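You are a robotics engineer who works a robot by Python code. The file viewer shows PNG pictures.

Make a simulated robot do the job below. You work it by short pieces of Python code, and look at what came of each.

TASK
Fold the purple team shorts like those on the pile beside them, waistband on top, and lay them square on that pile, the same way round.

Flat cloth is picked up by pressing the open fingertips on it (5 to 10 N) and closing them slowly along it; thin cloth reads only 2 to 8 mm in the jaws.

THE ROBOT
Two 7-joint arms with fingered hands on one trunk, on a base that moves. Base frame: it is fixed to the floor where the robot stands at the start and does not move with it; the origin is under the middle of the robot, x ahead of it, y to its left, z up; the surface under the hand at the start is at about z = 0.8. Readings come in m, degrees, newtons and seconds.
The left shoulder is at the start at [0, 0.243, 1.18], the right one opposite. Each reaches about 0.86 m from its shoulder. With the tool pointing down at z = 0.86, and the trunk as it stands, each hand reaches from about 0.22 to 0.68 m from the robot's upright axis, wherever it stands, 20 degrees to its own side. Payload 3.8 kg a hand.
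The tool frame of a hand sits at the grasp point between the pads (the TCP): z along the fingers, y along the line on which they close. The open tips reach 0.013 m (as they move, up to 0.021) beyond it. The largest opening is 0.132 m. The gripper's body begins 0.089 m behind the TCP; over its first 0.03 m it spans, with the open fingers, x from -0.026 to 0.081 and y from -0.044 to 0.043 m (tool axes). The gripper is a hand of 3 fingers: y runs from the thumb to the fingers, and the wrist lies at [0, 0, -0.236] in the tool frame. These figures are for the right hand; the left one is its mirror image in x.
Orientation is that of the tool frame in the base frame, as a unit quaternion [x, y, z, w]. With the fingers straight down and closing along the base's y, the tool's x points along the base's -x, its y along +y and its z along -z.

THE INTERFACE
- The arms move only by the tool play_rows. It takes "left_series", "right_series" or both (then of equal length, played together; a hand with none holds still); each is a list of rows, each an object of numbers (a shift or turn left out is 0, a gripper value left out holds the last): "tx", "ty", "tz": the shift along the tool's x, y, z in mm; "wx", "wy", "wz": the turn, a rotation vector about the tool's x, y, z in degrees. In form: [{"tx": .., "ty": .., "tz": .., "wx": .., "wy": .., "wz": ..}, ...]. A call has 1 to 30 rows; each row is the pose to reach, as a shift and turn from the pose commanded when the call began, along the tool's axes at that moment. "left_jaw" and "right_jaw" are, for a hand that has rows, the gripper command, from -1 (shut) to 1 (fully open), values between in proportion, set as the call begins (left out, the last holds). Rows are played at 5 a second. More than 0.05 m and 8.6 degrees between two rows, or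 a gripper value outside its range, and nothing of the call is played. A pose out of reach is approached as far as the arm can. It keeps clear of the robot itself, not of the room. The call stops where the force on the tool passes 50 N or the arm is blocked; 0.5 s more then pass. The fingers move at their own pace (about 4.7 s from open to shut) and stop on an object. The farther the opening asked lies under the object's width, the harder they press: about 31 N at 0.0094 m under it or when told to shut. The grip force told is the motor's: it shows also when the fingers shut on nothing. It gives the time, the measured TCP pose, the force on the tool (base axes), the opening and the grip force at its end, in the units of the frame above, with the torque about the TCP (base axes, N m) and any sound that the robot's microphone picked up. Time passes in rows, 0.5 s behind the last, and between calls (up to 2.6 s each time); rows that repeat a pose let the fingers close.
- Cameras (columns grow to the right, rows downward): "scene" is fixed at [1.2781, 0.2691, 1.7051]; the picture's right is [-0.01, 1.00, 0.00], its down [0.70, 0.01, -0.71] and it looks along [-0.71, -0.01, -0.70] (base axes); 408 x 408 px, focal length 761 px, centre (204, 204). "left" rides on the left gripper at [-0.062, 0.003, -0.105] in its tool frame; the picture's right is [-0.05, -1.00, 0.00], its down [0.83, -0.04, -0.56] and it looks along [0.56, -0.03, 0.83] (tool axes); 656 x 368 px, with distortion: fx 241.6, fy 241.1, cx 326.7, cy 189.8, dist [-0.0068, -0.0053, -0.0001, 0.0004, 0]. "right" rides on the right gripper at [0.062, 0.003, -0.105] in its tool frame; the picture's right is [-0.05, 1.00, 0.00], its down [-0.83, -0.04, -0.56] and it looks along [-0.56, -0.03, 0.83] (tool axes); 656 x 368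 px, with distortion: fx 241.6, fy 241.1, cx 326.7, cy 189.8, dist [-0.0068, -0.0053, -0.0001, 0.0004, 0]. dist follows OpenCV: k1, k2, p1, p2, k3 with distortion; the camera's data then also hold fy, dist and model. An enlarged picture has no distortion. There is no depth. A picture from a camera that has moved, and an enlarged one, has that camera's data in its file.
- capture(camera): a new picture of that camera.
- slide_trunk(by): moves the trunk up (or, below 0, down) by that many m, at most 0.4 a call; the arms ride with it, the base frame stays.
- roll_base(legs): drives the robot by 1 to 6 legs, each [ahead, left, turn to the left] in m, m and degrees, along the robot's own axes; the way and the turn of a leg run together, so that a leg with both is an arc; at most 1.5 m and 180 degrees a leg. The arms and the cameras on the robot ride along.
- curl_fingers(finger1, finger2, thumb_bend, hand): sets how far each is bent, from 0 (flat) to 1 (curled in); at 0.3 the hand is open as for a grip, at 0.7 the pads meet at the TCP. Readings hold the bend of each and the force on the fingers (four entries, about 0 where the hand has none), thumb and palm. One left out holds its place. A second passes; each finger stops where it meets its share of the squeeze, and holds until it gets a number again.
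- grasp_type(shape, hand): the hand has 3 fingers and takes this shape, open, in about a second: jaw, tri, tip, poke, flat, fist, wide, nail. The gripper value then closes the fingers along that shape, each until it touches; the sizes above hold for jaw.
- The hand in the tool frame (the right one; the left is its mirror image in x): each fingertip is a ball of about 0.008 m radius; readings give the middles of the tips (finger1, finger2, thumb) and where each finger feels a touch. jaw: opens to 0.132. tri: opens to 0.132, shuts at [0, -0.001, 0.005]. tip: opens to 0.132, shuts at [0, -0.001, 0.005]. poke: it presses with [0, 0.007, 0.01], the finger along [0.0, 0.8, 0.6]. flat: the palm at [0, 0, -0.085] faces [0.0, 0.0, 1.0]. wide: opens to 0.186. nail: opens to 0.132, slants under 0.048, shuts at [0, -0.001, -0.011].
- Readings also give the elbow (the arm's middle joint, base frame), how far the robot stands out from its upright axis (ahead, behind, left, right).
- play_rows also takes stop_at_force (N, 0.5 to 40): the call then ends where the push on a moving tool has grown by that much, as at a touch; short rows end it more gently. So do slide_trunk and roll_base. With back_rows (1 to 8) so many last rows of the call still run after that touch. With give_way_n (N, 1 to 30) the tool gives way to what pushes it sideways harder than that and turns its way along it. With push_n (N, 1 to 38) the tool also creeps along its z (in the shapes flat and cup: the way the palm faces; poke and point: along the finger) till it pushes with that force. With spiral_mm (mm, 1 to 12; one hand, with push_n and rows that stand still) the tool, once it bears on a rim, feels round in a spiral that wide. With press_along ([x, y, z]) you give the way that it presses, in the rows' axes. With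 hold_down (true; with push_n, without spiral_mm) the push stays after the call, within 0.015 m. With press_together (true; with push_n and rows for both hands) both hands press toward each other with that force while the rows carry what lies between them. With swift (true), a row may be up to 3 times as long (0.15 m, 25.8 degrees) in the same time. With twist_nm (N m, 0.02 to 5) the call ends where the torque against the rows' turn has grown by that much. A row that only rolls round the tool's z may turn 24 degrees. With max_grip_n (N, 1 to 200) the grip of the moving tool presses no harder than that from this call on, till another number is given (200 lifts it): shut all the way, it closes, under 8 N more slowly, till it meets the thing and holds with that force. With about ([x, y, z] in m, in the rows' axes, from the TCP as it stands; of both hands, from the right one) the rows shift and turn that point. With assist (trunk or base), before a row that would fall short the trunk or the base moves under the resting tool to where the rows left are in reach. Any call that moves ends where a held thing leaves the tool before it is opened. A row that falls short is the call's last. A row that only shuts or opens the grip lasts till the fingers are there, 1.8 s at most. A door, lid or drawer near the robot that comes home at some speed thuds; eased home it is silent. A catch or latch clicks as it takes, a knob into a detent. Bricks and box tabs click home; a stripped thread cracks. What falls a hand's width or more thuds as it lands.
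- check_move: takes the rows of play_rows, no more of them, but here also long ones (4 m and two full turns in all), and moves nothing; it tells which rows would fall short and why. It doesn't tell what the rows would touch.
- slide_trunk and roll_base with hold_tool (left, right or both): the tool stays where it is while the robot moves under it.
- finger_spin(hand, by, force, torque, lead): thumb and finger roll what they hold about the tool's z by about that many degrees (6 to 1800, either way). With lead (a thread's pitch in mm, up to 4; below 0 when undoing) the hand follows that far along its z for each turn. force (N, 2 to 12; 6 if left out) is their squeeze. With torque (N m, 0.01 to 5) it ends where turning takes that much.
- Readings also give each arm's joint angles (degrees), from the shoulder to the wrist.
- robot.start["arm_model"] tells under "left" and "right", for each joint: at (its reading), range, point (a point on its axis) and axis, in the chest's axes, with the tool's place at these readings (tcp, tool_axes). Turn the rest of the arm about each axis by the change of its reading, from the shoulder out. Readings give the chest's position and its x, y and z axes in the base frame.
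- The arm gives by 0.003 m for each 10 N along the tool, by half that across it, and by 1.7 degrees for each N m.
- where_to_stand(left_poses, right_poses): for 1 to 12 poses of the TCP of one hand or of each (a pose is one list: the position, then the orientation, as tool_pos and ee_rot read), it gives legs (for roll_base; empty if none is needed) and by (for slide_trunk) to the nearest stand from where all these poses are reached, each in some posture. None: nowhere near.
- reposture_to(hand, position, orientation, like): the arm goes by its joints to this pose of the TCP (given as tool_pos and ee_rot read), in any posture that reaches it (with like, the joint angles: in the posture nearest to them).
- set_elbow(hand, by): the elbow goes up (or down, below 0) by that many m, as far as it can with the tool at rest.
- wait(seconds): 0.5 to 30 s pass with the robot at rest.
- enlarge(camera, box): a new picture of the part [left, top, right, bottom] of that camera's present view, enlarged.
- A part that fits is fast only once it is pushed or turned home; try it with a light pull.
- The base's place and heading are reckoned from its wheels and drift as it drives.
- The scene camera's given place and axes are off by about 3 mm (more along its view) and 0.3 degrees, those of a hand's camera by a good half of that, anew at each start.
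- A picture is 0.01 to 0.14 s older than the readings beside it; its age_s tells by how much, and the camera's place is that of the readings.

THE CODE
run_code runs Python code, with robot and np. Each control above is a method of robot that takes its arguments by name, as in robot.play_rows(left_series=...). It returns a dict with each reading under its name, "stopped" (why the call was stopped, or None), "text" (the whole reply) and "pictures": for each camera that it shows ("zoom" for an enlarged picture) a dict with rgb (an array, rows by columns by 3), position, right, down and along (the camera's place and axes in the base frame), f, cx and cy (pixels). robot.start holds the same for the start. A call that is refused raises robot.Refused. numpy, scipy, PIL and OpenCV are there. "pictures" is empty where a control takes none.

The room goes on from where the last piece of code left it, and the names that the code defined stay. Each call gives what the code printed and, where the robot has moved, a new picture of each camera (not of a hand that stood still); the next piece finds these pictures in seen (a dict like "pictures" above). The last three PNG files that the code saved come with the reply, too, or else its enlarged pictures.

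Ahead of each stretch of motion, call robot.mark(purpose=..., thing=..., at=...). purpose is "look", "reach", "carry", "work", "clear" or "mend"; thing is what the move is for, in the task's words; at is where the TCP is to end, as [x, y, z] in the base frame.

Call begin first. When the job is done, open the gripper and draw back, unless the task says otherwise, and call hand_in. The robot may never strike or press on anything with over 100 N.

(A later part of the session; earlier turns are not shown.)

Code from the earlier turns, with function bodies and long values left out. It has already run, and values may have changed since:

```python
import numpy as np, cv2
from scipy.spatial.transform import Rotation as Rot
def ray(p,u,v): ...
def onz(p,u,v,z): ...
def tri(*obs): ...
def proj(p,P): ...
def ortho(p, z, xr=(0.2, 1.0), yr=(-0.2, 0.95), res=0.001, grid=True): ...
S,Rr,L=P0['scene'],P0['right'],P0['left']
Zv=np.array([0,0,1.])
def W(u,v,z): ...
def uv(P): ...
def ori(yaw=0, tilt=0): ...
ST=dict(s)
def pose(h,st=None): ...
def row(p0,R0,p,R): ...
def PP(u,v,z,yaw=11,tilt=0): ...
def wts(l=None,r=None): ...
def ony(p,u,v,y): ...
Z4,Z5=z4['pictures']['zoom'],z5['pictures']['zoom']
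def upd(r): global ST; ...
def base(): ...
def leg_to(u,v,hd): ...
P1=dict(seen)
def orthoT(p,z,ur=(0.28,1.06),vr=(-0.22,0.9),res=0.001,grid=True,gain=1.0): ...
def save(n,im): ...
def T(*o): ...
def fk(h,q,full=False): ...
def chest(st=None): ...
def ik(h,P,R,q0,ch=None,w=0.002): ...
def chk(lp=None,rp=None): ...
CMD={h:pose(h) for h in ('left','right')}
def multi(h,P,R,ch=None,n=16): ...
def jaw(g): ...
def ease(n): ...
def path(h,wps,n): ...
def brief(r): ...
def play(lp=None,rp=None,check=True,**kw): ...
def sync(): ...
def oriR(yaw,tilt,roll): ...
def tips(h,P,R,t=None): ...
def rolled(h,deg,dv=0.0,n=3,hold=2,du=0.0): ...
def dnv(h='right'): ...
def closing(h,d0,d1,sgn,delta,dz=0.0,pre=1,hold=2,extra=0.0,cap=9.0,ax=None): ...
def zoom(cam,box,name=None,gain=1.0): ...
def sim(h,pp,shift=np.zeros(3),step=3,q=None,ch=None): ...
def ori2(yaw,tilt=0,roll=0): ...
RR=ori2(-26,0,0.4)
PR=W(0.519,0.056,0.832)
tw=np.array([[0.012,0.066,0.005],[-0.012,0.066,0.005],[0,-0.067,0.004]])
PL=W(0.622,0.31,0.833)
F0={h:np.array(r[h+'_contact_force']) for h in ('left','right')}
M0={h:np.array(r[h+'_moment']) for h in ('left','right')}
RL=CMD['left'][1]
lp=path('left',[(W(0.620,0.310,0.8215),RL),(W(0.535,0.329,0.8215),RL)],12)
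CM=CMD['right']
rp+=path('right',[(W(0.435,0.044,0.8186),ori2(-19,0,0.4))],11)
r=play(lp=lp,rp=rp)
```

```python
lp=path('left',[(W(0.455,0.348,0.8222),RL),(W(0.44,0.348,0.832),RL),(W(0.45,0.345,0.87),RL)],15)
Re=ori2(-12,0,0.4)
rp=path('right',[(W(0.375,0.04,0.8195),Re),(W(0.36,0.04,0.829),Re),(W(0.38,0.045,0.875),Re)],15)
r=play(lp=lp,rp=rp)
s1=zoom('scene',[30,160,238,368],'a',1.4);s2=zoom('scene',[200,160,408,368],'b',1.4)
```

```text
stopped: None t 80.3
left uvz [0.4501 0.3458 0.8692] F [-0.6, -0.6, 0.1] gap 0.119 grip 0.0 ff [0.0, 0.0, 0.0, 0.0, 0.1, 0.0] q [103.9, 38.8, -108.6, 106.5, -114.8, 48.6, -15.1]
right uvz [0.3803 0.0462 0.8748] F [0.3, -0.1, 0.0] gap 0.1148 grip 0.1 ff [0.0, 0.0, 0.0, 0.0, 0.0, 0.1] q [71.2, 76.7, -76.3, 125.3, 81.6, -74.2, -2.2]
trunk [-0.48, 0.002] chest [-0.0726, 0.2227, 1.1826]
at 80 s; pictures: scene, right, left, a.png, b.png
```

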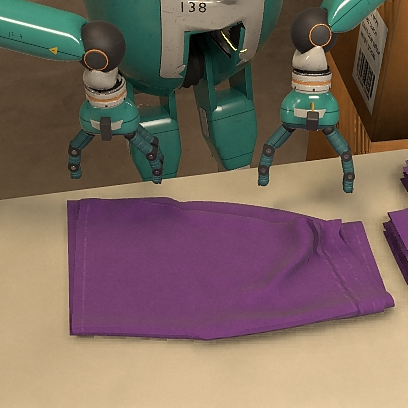

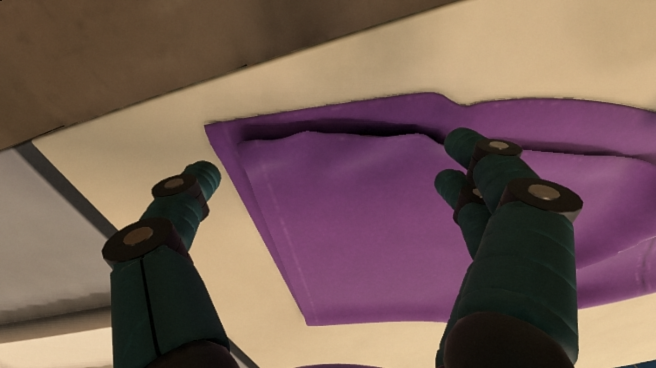

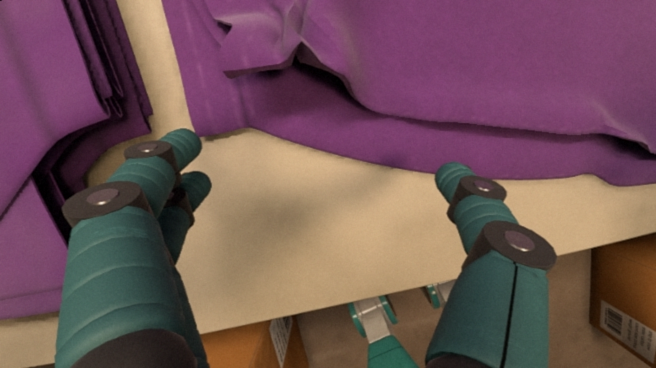

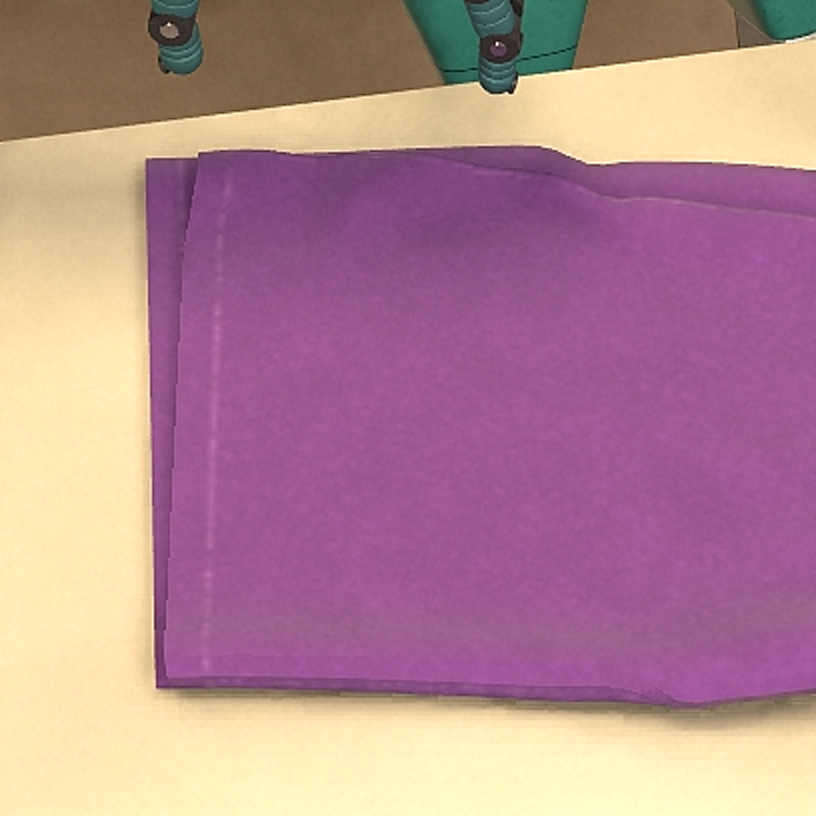

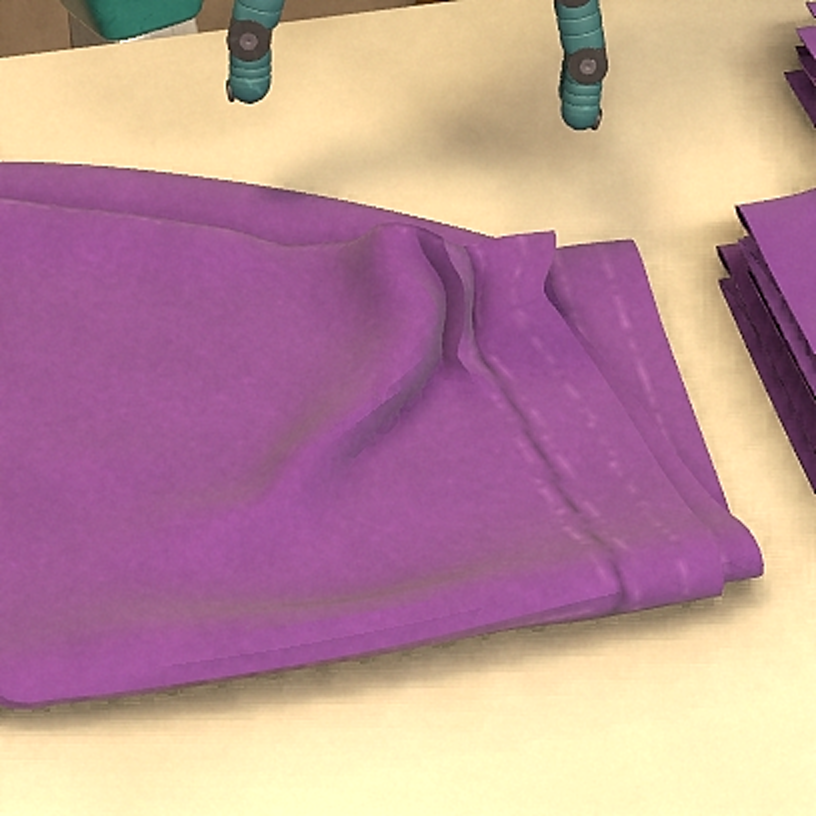

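```python
P7=dict(seen)
kw=dict(vr=(-0.1,0.5),ur=(0.32,0.74),res=0.0005,gain=1.4)
save('a',orthoT(P7['scene'],0.812,**kw));save('b',orthoT(P7['left'],0.808,**kw));save('c',orthoT(P7['right'],0.808,**kw))
print('top hem corner',T((s1,99,76),(P7['right'],242,143)))
print('low hem corner',T((s1,73,79),(P7['right'],205,125)))
print('top waist corner',T((s2,278,116),(P7['left'],225,74)))
print('low waist corner',T((s2,317,120),(P7['left'],197,135)))
print('ridge',T((s2,208,114),(P7['left'],300,47)))
```

```text
top hem corner (array([ 0.3702, -0.0156,  0.8184]), [0.0042, 0.0042])
low hem corner (array([ 0.3543, -0.0404,  0.8043]), [0.0025, 0.0025])
top waist corner (array([0.5171, 0.3864, 0.8466]), [0.0019, 0.0019])
low waist corner (array([0.4957, 0.4313, 0.8124]), [0.0017, 0.0017])
ridge (array([0.5143, 0.3354, 0.855 ]), [0.0088, 0.0088])
at 80 s; pictures: a.png, b.png, c.png
```

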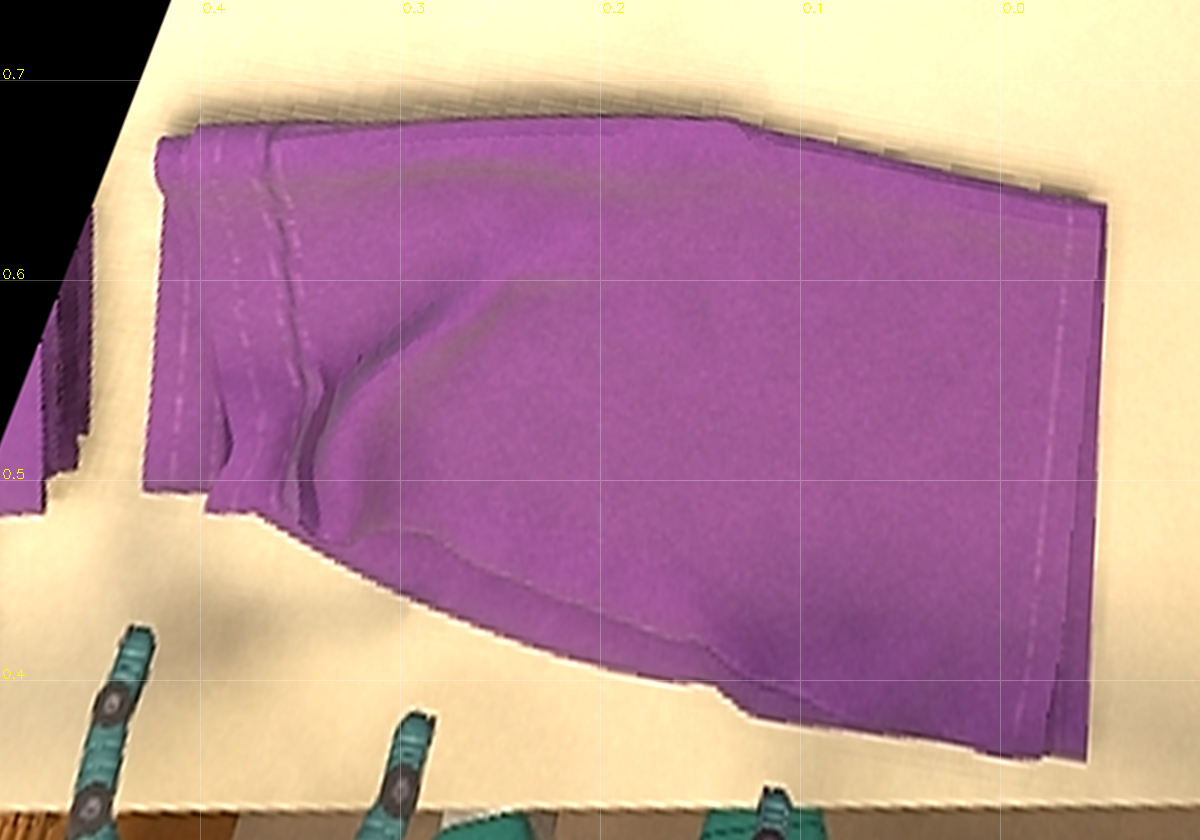

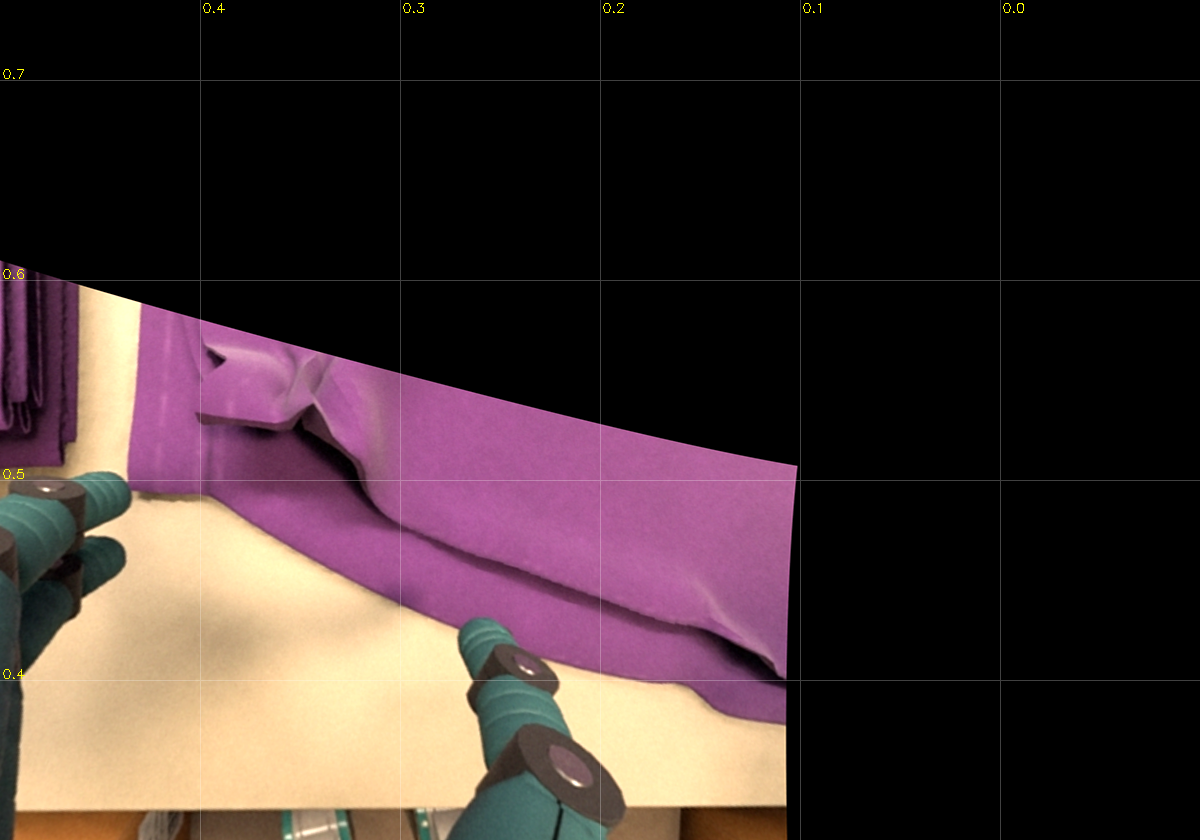

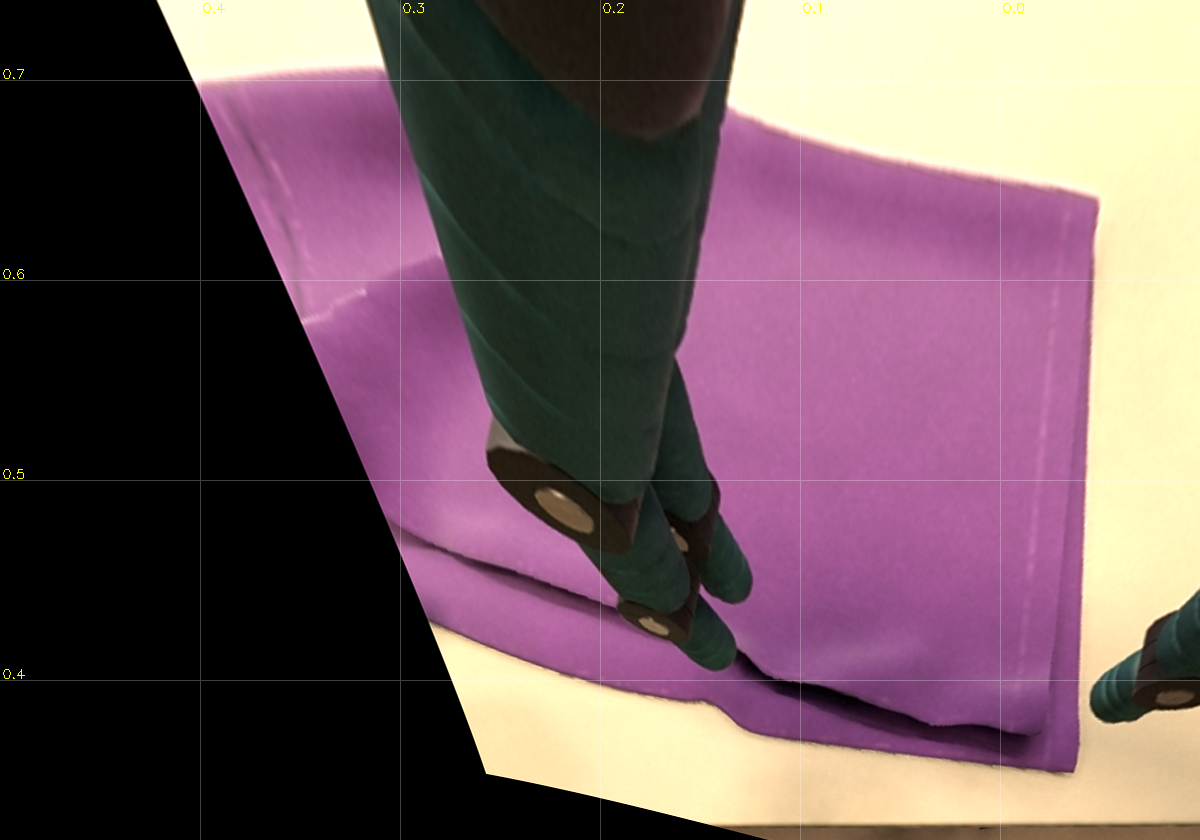

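```python
def at_tip(h,i,Ptip,R): return (np.array(Ptip)-R.apply(ST[h+'_fingertips'][i]),R)
robot.mark(purpose='mend',thing='smooth the corners of the purple team shorts',at=[float(x) for x in W(0.52,0.34,0.83)])
RL=ori2(0,16,-8);RR=ori2(-8,0,8)
a=at_tip('left',1,W(0.532,0.370,0.8128),RL);b=at_tip('right',2,W(0.389,0.0,0.8122),RR)
print(tips('left',*a).round(3),tips('right',*b).round(3))
r=play(lp=path('left',[(a[0]+W(-0.025,0.0,0.06),RL),(a[0]+W(0,-0.004,0.03),RL),a],14),rp=path('right',[(b[0]+Zv*0.025,RR),b],14))
print(r['left_moment'],r['right_moment'])
s1=zoom('scene',[30,160,238,368],'a',1.4);s2=zoom('scene',[200,160,408,368],'b',1.4)
```

```text
[[0.556 0.371 0.818]
 [0.532 0.37  0.813]
 [0.543 0.237 0.836]] [[0.395 0.131 0.831]
 [0.419 0.129 0.83 ]
 [0.389 0.    0.812]]
stopped: None t 83.5
left uvz [0.5423 0.3047 0.8296] F [-0.7, -1.1, 0.9] gap 0.119 grip 0.0 ff [0.0, 0.0, 0.1, 0.0, 0.1, 0.0] q [95.7, 23.7, -101.6, 69.5, -89.7, 47.6, -31.0]
right uvz [0.3979 0.0654 0.8257] F [-0.1, 0.3, 0.7] gap 0.1148 grip 0.2 ff [0.0, 0.0, 0.1, 0.1, 0.1, 0.0] q [64.7, 73.6, -76.6, 119.2, 77.5, -63.4, -10.1]
trunk [-0.48, 0.002] chest [-0.0724, 0.2228, 1.1822]
[0.18, -0.07, 0.06] [-0.08, 0.01, 0.0]
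at 83 s; pictures: scene, right, left, a.png, b.png
```

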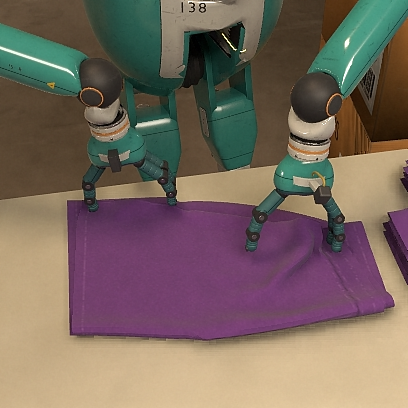

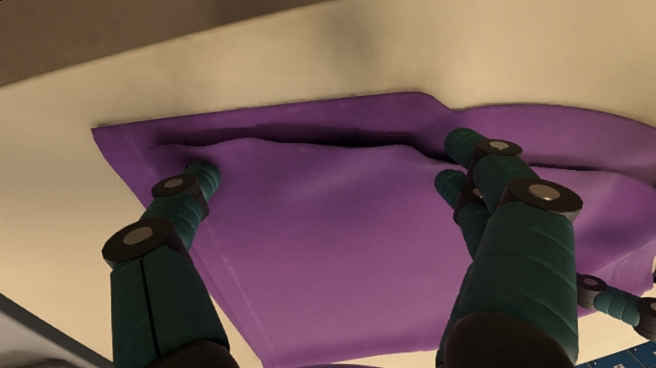

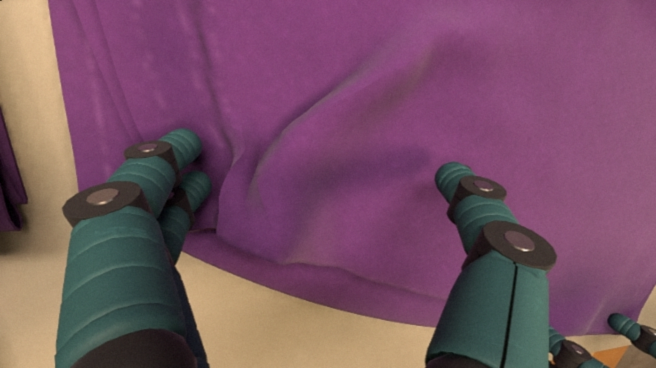

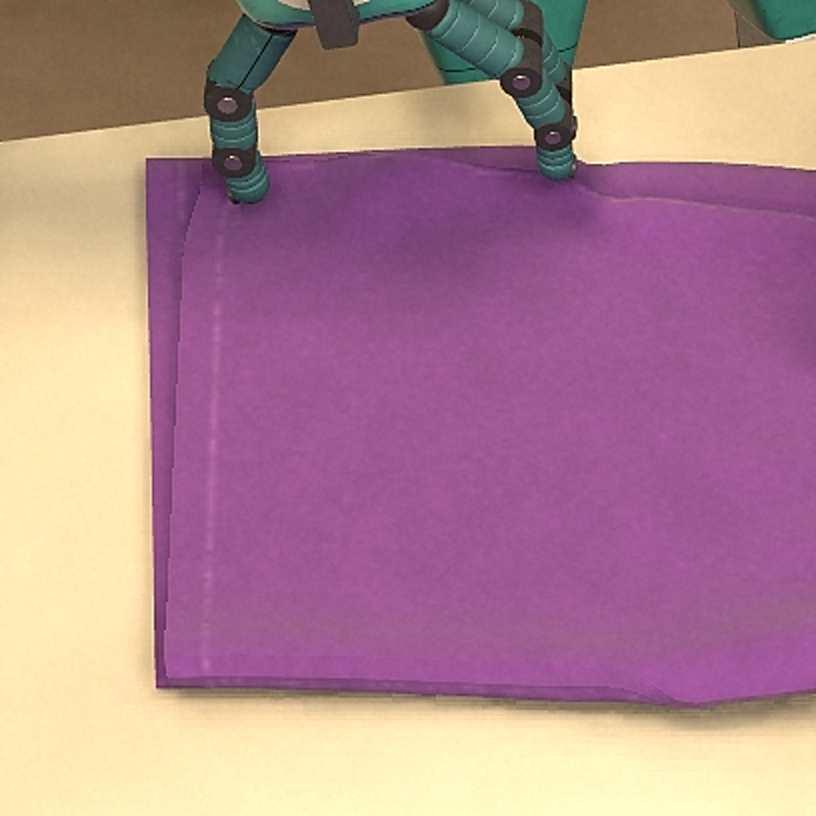

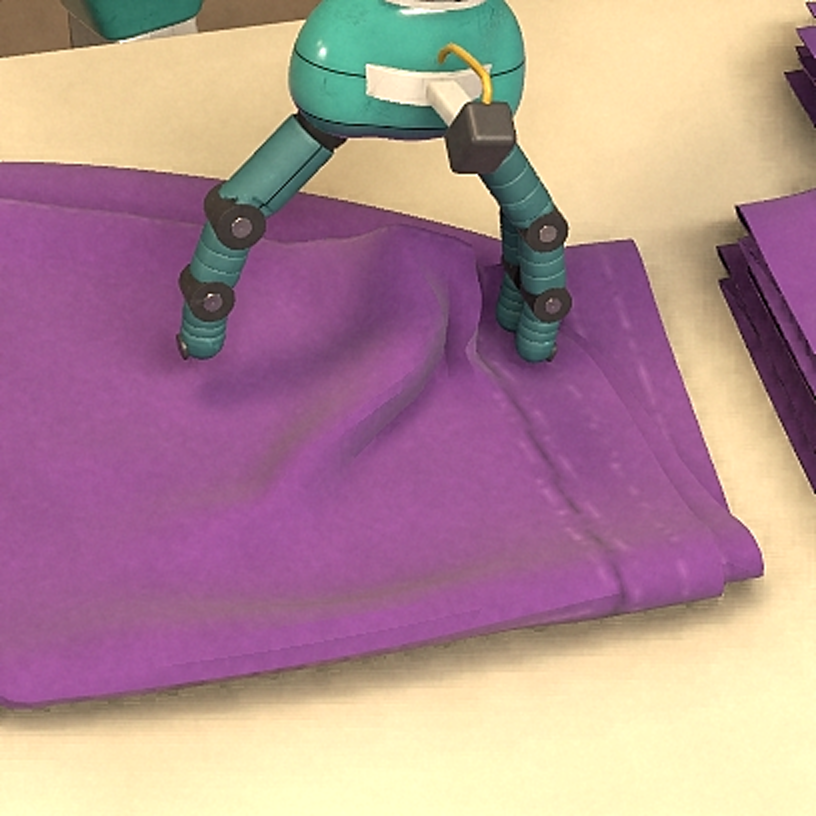

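```python
pl,RL=CMD['left'];pr,RR=CMD['right']
r=play(lp=path('left',[(pl+W(-0.012,0.038,-0.0003),RL)],9),rp=path('right',[(pr+W(-0.008,-0.02,0),RR)],9))
s1=zoom('scene',[30,160,238,368],'a',1.4);s2=zoom('scene',[200,160,408,368],'b',1.4)
```

```text
stopped: None t 85.7
left uvz [0.5299 0.3431 0.8282] F [-0.4, -0.4, 0.0] gap 0.1183 grip 0.2 ff [0.1, 0.0, 0.0, 0.0, 0.0, 0.0] q [95.2, 30.4, -102.7, 76.7, -91.9, 45.9, -30.0]
right uvz [0.3901 0.0462 0.8257] F [-0.2, 0.6, 0.6] gap 0.1144 grip 0.1 ff [0.0, 0.1, 0.1, 0.0, 0.1, 0.0] q [63.2, 77.2, -76.5, 121.1, 77.6, -62.0, -11.8]
trunk [-0.48, 0.002] chest [-0.0722, 0.2229, 1.1822]
at 86 s; pictures: scene, right, left, a.png, b.png
```

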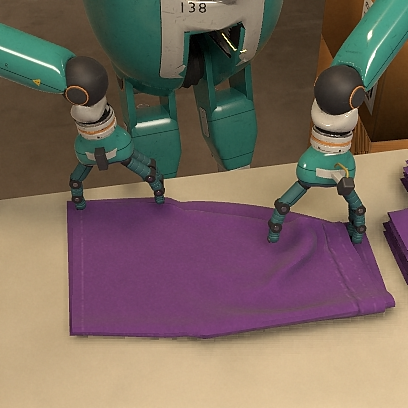

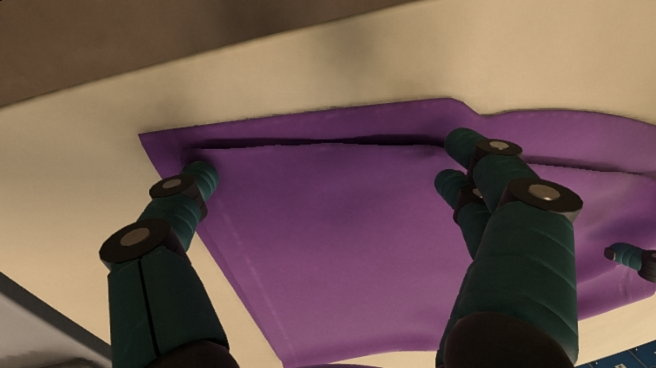

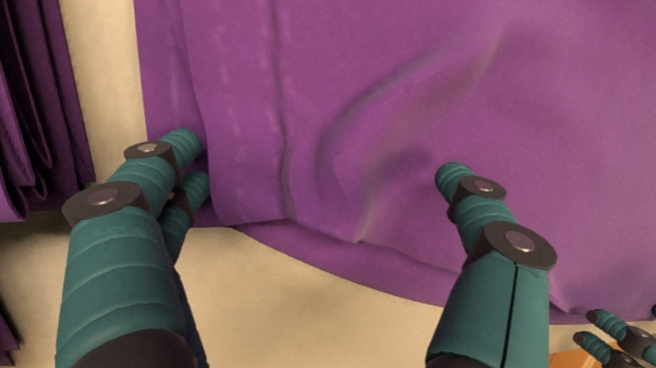

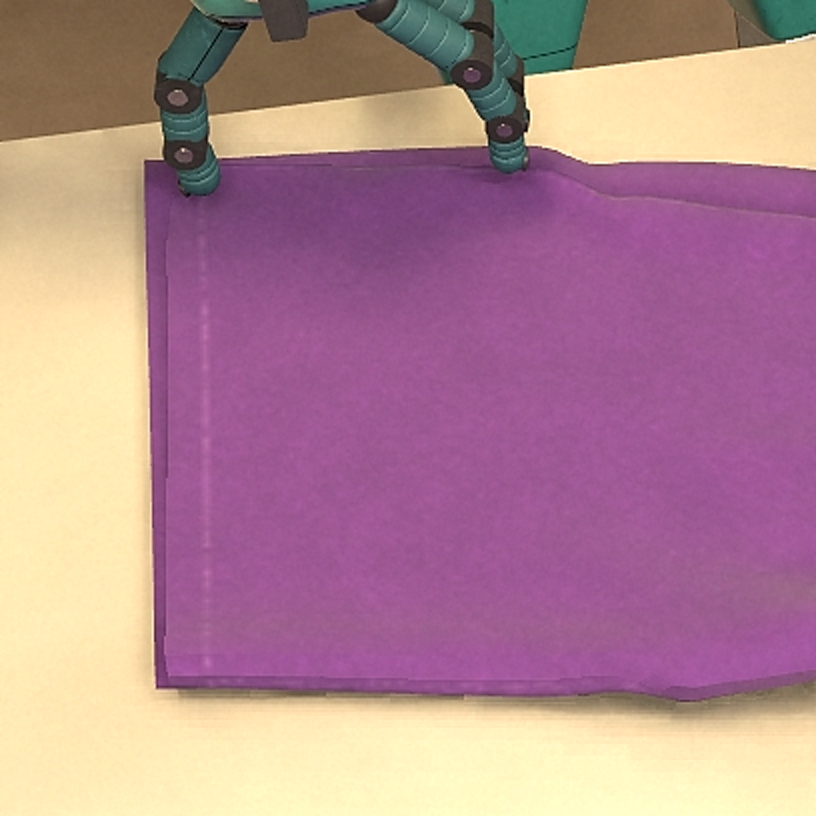

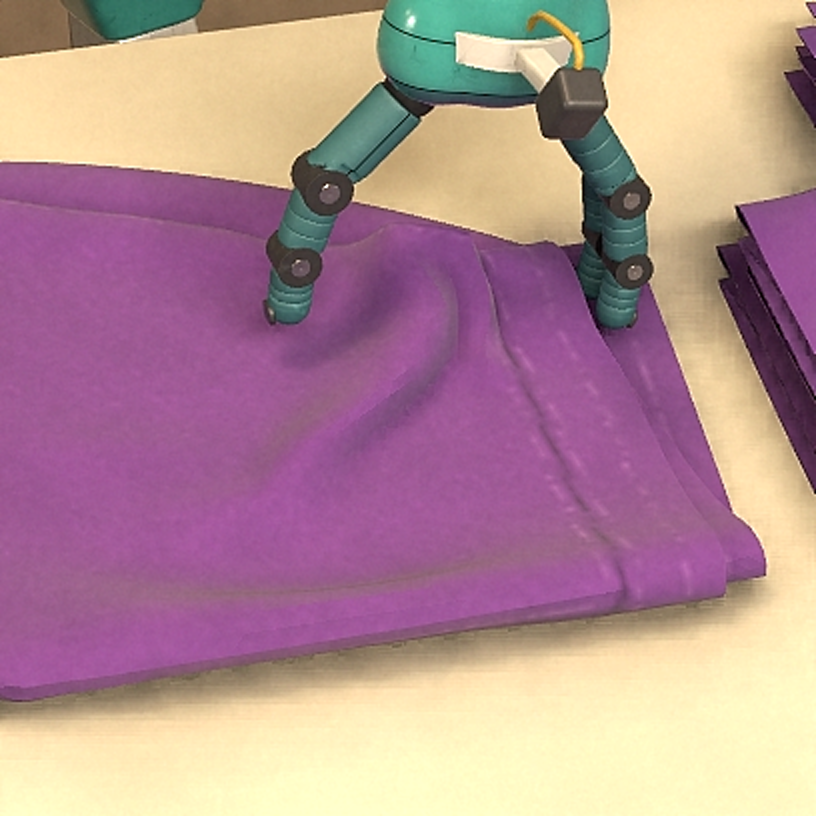

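```python
L8=seen['left']
print([uv(onz(L8,*q,0.815)).round(3) for q in ((217,226),(205,150),(290,218),(283,130))])
pl,RL=CMD['left']
a=at_tip('left',1,W(0.524,0.378,0.8122),RL)
r=play(lp=path('left',[(pl+W(0,0.002,0.022),RL),(a[0]+W(0,0.002,0.024),RL),a],11))
r=play(lp=[CMD['left']]*5,push_n=3,press_along=dnv('left'),check=False)
pl,RL=CMD['left']
print(tips('left',pl,RL).round(4))
r=play(lp=path('left',[(pl+W(-0.006,0.028,0),RL)],8),push_n=2.5,press_along=dnv('left'),check=False)
s2=zoom('scene',[200,160,408,368],'b',1.4)
```

```text
[array([0.497, 0.402, 0.815]), array([0.54 , 0.404, 0.815]), array([0.501, 0.362, 0.815]), array([0.551, 0.365, 0.815])]
stopped: None t 88.2
left uvz [0.5336 0.313  0.8288] F [-0.6, -0.7, 1.2] gap 0.1179 grip 0.0 ff [0.1, 0.0, 0.1, 0.0, 0.0, 0.1] q [95.5, 25.9, -101.7, 73.1, -91.6, 47.3, -29.0]
right uvz [0.3897 0.0454 0.8259] F [0.1, 0.4, 0.4] gap 0.1144 grip 0.2 ff [0.0, 0.0, 0.0, 0.0, 0.0, 0.0] q [63.1, 77.3, -76.5, 121.2, 77.7, -61.9, -11.9]
trunk [-0.48, 0.002] chest [-0.0724, 0.2228, 1.1822]
stopped: None t 89.5
left uvz [0.5334 0.3125 0.8277] F [0.0, -1.0, 2.8] gap 0.1183 grip 0.1 ff [0.0, 0.0, 0.0, 0.0, 0.1, 0.1] q [95.5, 25.7, -101.8, 73.0, -91.8, 47.5, -28.8]
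right uvz [0.3896 0.0454 0.8255] F [0.2, 0.3, 0.3] gap 0.1144 grip 0.1 ff [0.0, 0.0, 0.0, 0.0, 0.0, 0.1] q [63.1, 77.2, -76.5, 121.1, 77.7, -61.9, -11.9]
trunk [-0.48, 0.002] chest [-0.0724, 0.2227, 1.1822]
[[0.5472 0.3785 0.8167]
 [0.5234 0.378  0.8115]
 [0.534  0.2444 0.8333]]
stopped: None t 91.5
left uvz [0.5284 0.3399 0.8283] F [0.2, -1.7, 2.1] gap 0.1183 grip 0.1 ff [0.1, 0.0, 0.0, 0.0, 0.0, 0.0] q [95.0, 30.2, -102.2, 76.9, -92.6, 46.4, -29.3]
right uvz [0.3897 0.0455 0.8257] F [0.0, 0.4, 0.2] gap 0.1144 grip 0.1 ff [0.0, 0.0, 0.0, 0.0, 0.1, 0.0] q [63.1, 77.3, -76.5, 121.2, 77.7, -61.9, -11.9]
trunk [-0.48, 0.002] chest [-0.0723, 0.2228, 1.1822]
at 92 s; pictures: scene, left, b.png
```

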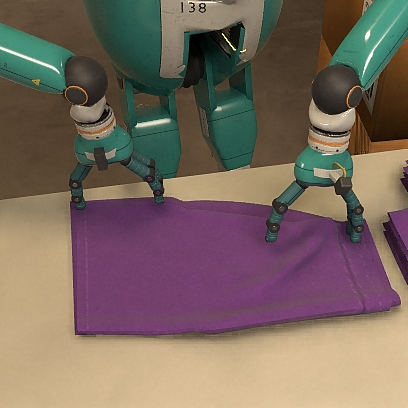

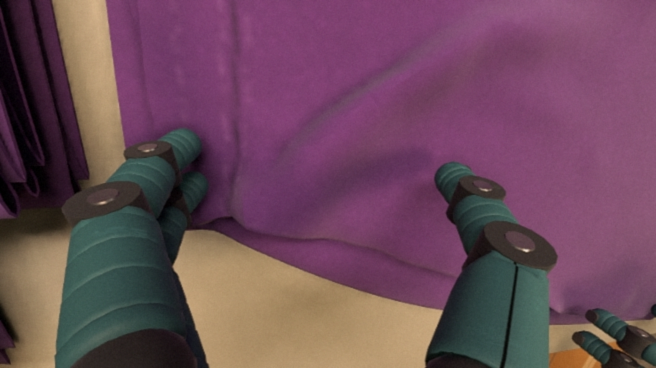

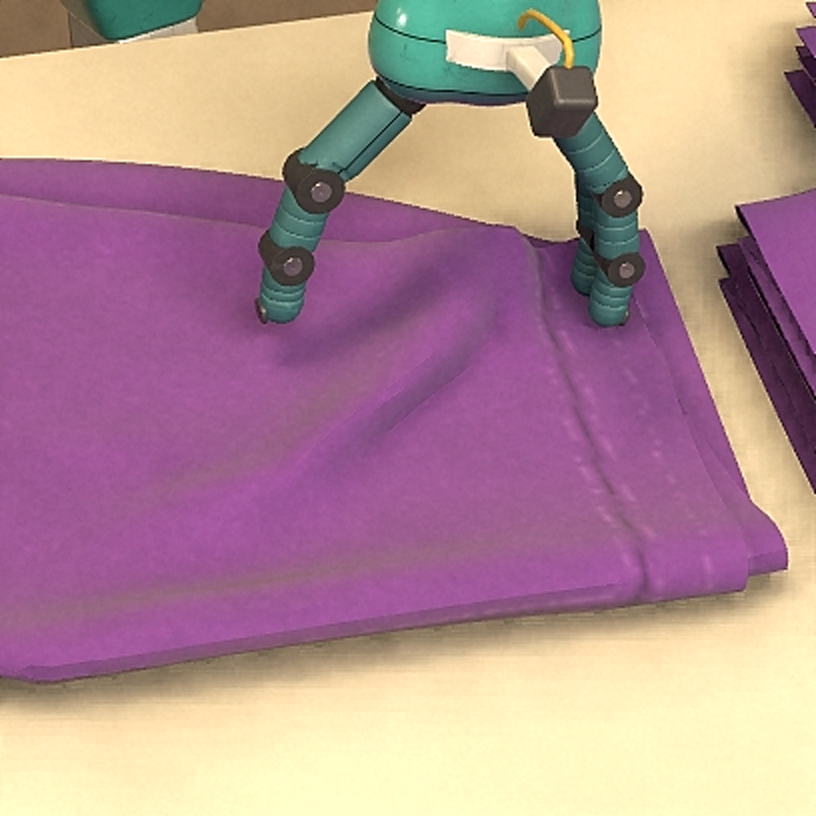

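```python
P9=dict(seen)
kw=dict(vr=(-1.0,1.0),ur=(-1.0,0.6),res=0.003)
save('a',np.hstack([orthoT(P7['left'],0.0,**kw),orthoT(L,0.0,**kw)]))
save('b',np.hstack([orthoT(P7['right'],0.0,**kw),orthoT(Rr,0.0,**kw)]))
save('c',np.hstack([orthoT(P1['left'],0.0,**kw),orthoT(P7['scene'],0.0,**kw)]))
print('upper carton corner',T((L,272,222),(P1['left'],320,222)))
print('mitts',uv(onz(P7['left'],590,322,0)),uv(onz(P7['left'],592,252,0)),[uv(onz(Z4,441,50,z)).round(2) for z in (0.2,0.3,0.4)],uv(onz(Z4,421,95,0)))
```

```text
upper carton corner (array([-0.0436,  0.6844,  0.4863]), [0.0011, 0.0011])
mitts [-0.61121521 -0.62690363  0.        ] [-2.55791250e-01 -6.46906032e-01 -1.11022302e-16] [array([-0.09, -0.47,  0.2 ]), array([-0.03, -0.38,  0.3 ]), array([ 0.04, -0.29,  0.4 ])] [-0.41412045 -0.63763231  0.        ]
at 92 s; pictures: a.png, b.png, c.png
```

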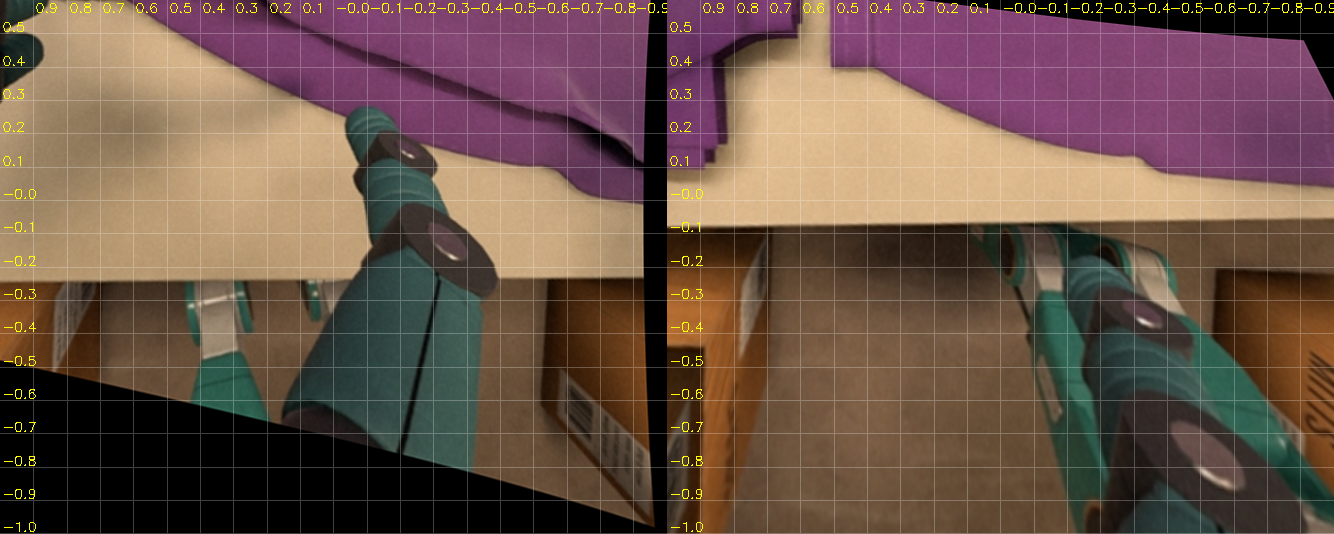

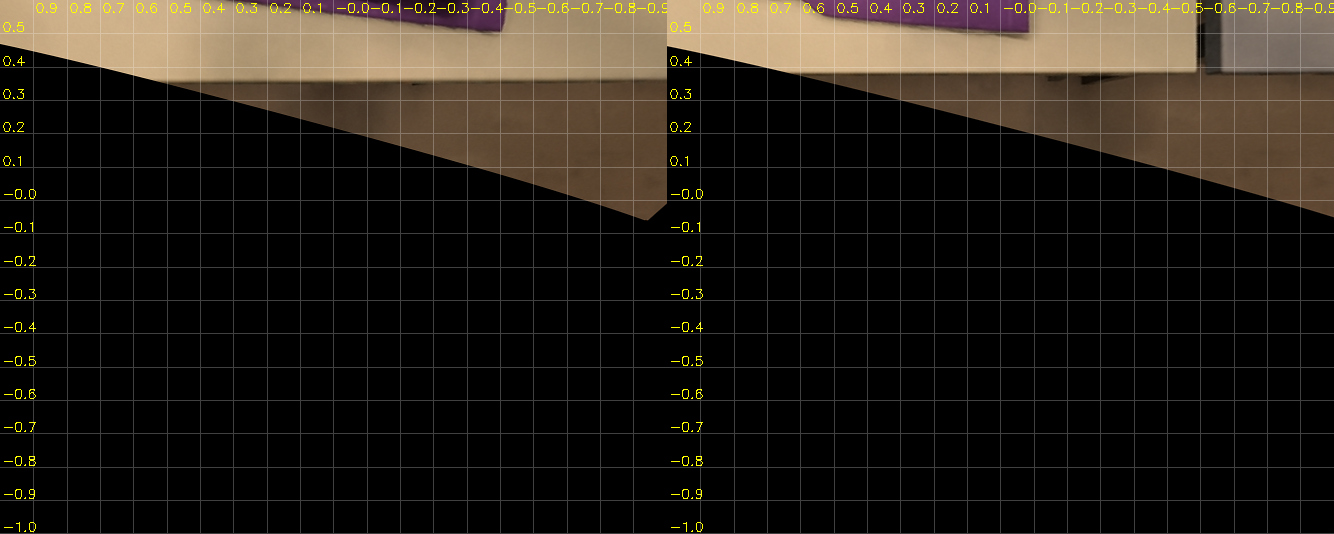

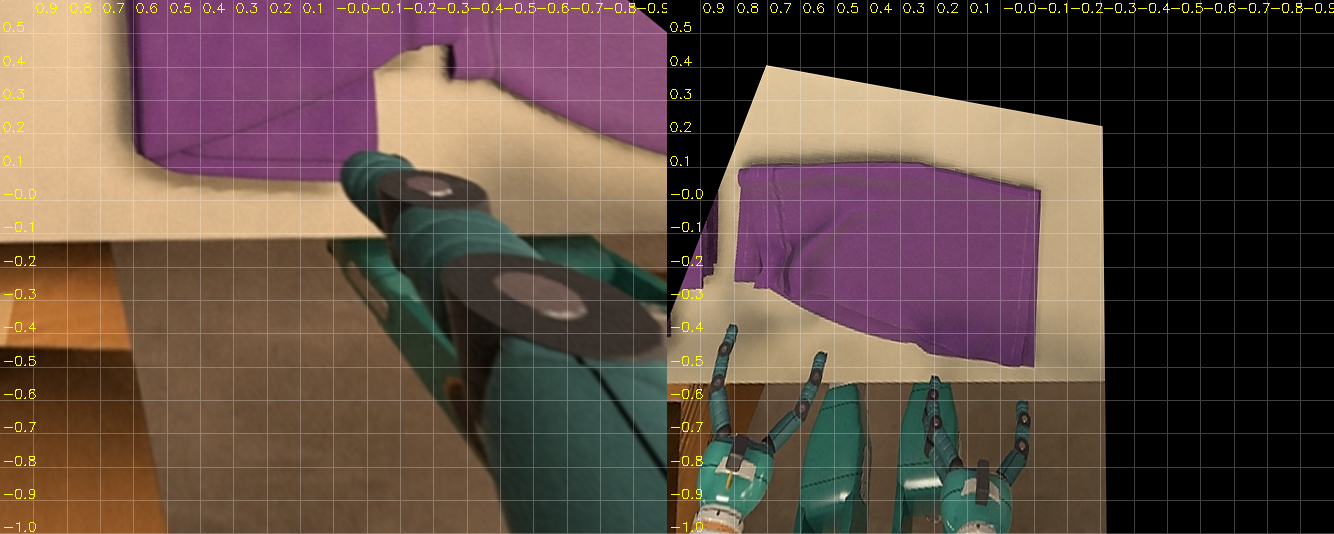

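```python
def chest_at(u,v,hrel):
    Rz=Rot.from_euler('z',hrel+11,degrees=True)
    return W(u,v,1.182)+Rz.apply([-0.0165,0,0]),(Rz*Rot.from_euler('y',7.6,degrees=True)).as_matrix()
def segd(a,b,c,d):
    t=np.linspace(0,1,25)[:,None];A=a+(b-a)*t;B=c+(d-c)*t
    return np.linalg.norm(A[:,None]-B[None],axis=2).min()
def both(bs,lpose,rpose,ql,qr,tag=''):
    ch=chest_at(*bs);c,C=ch;o={}
    for h,ps,q in (('left',lpose,ql),('right',rpose,qr)):
        q,e,er=ik(h,ps[0],ps[1],q,ch,w=0.02);P,Rt,pts,_=fk(h,q,True)
        o[h]=(q,e,[c+C@x for x in (pts[1],pts[3],pts[5],P)])
    l,r_=o['left'][2],o['right'][2]
    d=min(segd(l[1],l[2],r_[2],r_[3]),segd(r_[1],r_[2],l[2],l[3]),segd(l[1],l[2],r_[1],r_[2]))
    print(tag,bs,'L',o['left'][0].round(0),round(o['left'][1],3),'R',o['right'][0].round(0),round(o['right'][1],3),'armdist',round(d,3))
    return o['left'][0],o['right'][0]
ql0=np.array([85,35,-78,80,-95,70,120.]);qr0=np.array([85,40,-78,60,90,-70,-20.])
for hr in (25,35,45):
  for bs in ((0.13,0.10,hr),(0.13,0.2,hr)):
    both(bs,(W(0.505,0.40,0.82),ori2(180,0)),(W(0.652,0.39,0.82),ori2(0)),ql0,qr0,'start')
  for bs in ((0.13,-0.1,hr),(0.13,-0.2,hr)):
    both(bs,(W(0.505,-0.12,0.82),ori2(180,0)),(W(0.652,-0.12,0.82),ori2(0)),ql0,qr0,'end')
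  for bs in ((0.13,-0.1,hr),(0.13,0.0,hr)):
    both(bs,(W(0.44,0.15,0.83),ori2(180,0)),(W(0.63,0.15,0.83),ori2(0)),ql0,qr0,'pick')
  for bs in ((0.16,0.42,hr),):
    both(bs,(W(0.47,0.74,0.87),ori2(180,0)),(W(0.66,0.74,0.87),ori2(0)),ql0,qr0,'place')
```

```text
start (0.13, 0.1, 25) L [ 81.  43. -84.  91. -98.  74. 130.] 0.0 R [ 91.  -4. -81.  11.  92. -73. -33.] 0.012 armdist 0.122
start (0.13, 0.2, 25) L [  83.   32.  -84.   92. -100.   76.  143.] 0.0 R [ 86.  23. -83.  55.  88. -75. -16.] 0.0 armdist 0.141
end (0.13, -0.1, 25) L [  90.   -1.  -84.   73. -100.   78.  158.] 0.0 R [ 77.  60. -84.  96.  84. -70. -12.] 0.0 armdist 0.141
end (0.13, -0.2, 25) L [  87.   15.  -85.   86. -101.   78.  154.] 0.0 R [ 81.  44. -84.  82.  86. -73. -10.] 0.0 armdist 0.142
pick (0.13, -0.1, 25) L [  80.   46.  -84.  109. -103.   76.  146.] 0.0 R [ 89.  11. -82.  40.  89. -77. -19.] 0.0 armdist 0.174
pick (0.13, 0.0, 25) L [  83.   31.  -84.  108. -104.   79.  159.] 0.0 R [ 85.  33. -84.  73.  87. -75.  -7.] 0.0 armdist 0.186
place (0.16, 0.42, 25) L [ 82.  57. -82. 109. -96.  76. 135.] 0.0 R [ 96.  -6. -80.  11.  94. -77. -30.] 0.012 armdist 0.155
start (0.13, 0.1, 35) L [ 84.  29. -84.  79. -97.  75. 122.] 0.0 R [ 87.  16. -81.  34.  90. -76. -20.] 0.0 armdist 0.138
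start (0.13, 0.2, 35) L [ 86.  20. -85.  81. -99.  76. 135.] 0.0 R [ 82.  39. -83.  72.  87. -73.  -6.] 0.0 armdist 0.146
end (0.13, -0.1, 35) L [ 92. -11. -84.  64. -99.  78. 149.] 0.0 R [ 72.  74. -85. 106.  84. -65.  -6.] 0.0 armdist 0.144
end (0.13, -0.2, 35) L [ 89.   4. -85.  76. -99.  78. 146.] 0.0 R [ 77.  58. -84.  93.  85. -70.  -3.] 0.0 armdist 0.146
pick (0.13, -0.1, 35) L [  84.   34.  -85.  100. -101.   76.  139.] 0.0 R [ 85.  29. -83.  61.  88. -75.  -6.] 0.0 armdist 0.186
pick (0.13, 0.0, 35) L [  86.   21.  -85.   99. -102.   79.  151.] 0.0 R [ 81.  48. -83.  86.  86. -73.   1.] 0.0 armdist 0.189
place (0.16, 0.42, 35) L [ 86.  44. -82.  99. -95.  78. 129.] 0.0 R [ 92.  13. -80.  32.  91. -81. -17.] 0.0 armdist 0.175
start (0.13, 0.1, 45) L [ 87.  15. -83.  65. -96.  76. 113.] 0.0 R [ 82.  36. -82.  58.  89. -74.  -6.] 0.0 armdist 0.146
start (0.13, 0.2, 45) L [ 89.   7. -84.  70. -97.  77. 126.] 0.0 R [ 78.  55. -83.  85.  87. -71.   2.] 0.0 armdist 0.148
end (0.13, -0.1, 45) L [100. -20. -90.  57. -89.  72. 142.] 0.003 R [ 68.  88. -87. 115.  83. -59.  -2.] 0.0 armdist 0.152
end (0.13, -0.2, 45) L [ 92.  -7. -85.  66. -98.  78. 137.] 0.0 R [ 72.  73. -84. 104.  84. -66.   3.] 0.0 armdist 0.147
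pick (0.13, -0.1, 45) L [ 87.  23. -85.  90. -99.  77. 131.] 0.0 R [ 81.  45. -83.  76.  88. -74.   3.] 0.0 armdist 0.19
pick (0.13, 0.0, 45) L [  89.   11.  -86.   91. -101.   78.  143.] 0.0 R [ 77.  62. -83.  98.  85. -70.   8.] 0.0 armdist 0.19
place (0.16, 0.42, 45) L [ 89.  31. -82.  88. -94.  79. 121.] 0.0 R [ 88.  34. -81.  58.  91. -79.  -3.] 0.0 armdist 0.188
at 92 s; pictures: none, as the robot has not moved
```

```python
robot.mark(purpose='reach',thing='waistband of the purple team shorts',at=[float(x) for x in W(0.505,0.40,0.82)])
sync()
pl,RL=CMD['left'];pr,RR=CMD['right']
r=play(lp=path('left',[(pl+W(-0.004,-0.003,0.035),RL),(W(0.48,0.30,0.94),ori2(-70,0,0))],16),rp=path('right',[(pr+W(0.004,0.002,0.03),RR),(W(0.45,0.08,0.925),ori2(-25))],16),left_jaw=jaw(0.058),right_jaw=jaw(0.058))
lg=leg_to(0.13,0.17,46);print(lg)
r=upd(robot.roll_base(legs=[lg]));brief(r);sync();print(base())
r=play(lp=path('left',[(W(0.515,0.41,0.93),ori2(-115)),(W(0.495,0.395,0.90),ori2(-180))],26),rp=path('right',[(W(0.645,0.29,0.92),ori2(0)),(W(0.66,0.385,0.90),ori2(0))],26))
print(r['left_elbow'],r['right_elbow'])
```

```text
stopped: None t 95.2
left uvz [0.4796 0.3014 0.9392] F [-0.1, 0.0, 0.0] gap 0.0574 grip 0.0 ff [0.0, 0.1, 0.0, 0.0, 0.0, 0.0] q [103.9, 25.8, -91.4, 72.3, -76.1, 75.8, -105.0]
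right uvz [0.4498 0.0803 0.925 ] F [0.3, -0.3, -0.3] gap 0.057 grip 0.0 ff [0.0, 0.1, 0.1, 0.0, 0.1, 0.1] q [79.4, 69.0, -73.1, 110.8, 89.4, -81.5, 4.0]
trunk [-0.48, 0.002] chest [-0.0725, 0.2227, 1.1825]
[0.10631308540781233, -0.11765205417111288, 25.0]
stopped: None t 97.3
left uvz [0.5532 0.4377 0.9385] F [0.0, 0.0, -0.1] gap 0.0574 grip 0.1 ff [0.0, 0.1, 0.0, 0.0, 0.0, 0.0] q [103.9, 25.8, -91.5, 72.3, -76.0, 75.8, -105.0]
right uvz [0.6217 0.225  0.9245] F [0.2, -0.1, 0.0] gap 0.057 grip 0.1 ff [0.0, 0.0, 0.1, 0.0, 0.1, 0.0] q [79.4, 69.0, -73.1, 110.9, 89.3, -81.4, 4.0]
trunk [-0.48, 0.001] chest [0.0926, 0.177, 1.1826]
[ 0.104   0.1877 46.7   ]
left hand would fall short: row 16, 17, 18, 19, 20, 21, 22, 23, 24, 25, 26 (row 16: joint 7 at its end (1 is at the shoulder); short by 0.004 m and 8.0 degrees; another posture of the arm reaches the last pose; with assist the robot looks for a place from which the rows are in reach)
left fingertips at the last pose, as now bent (base frame): [[0.405, 0.445, 0.895], [0.429, 0.449, 0.895], [0.403, 0.52, 0.896]]
right fingertips at the last pose, as now bent (base frame): [[0.555, 0.538, 0.895], [0.579, 0.542, 0.895], [0.581, 0.466, 0.896]]
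Traceback (most recent call last):
  File "code45", line 8, in <module>
    r=play(lp=path('left',[(W(0.515,0.41,0.93),ori2(-115)),(W(0.495,0.395,0.90),ori2(-180))],26),rp=path('right',[(W(0.645,0.29,0.92),ori2(0)),(W(0.66,0.385,0.90),ori2(0))],26))
  File "code14", line 26, in play
    if 'every row is in reach' not in t: print(t); raise RuntimeError('not in reach')
                                                   ^^^^^^^^^^^^^^^^^^^^^^^^^^^^^^^^^^
RuntimeError: not in reach
at 97 s; pictures: scene, right, left
```

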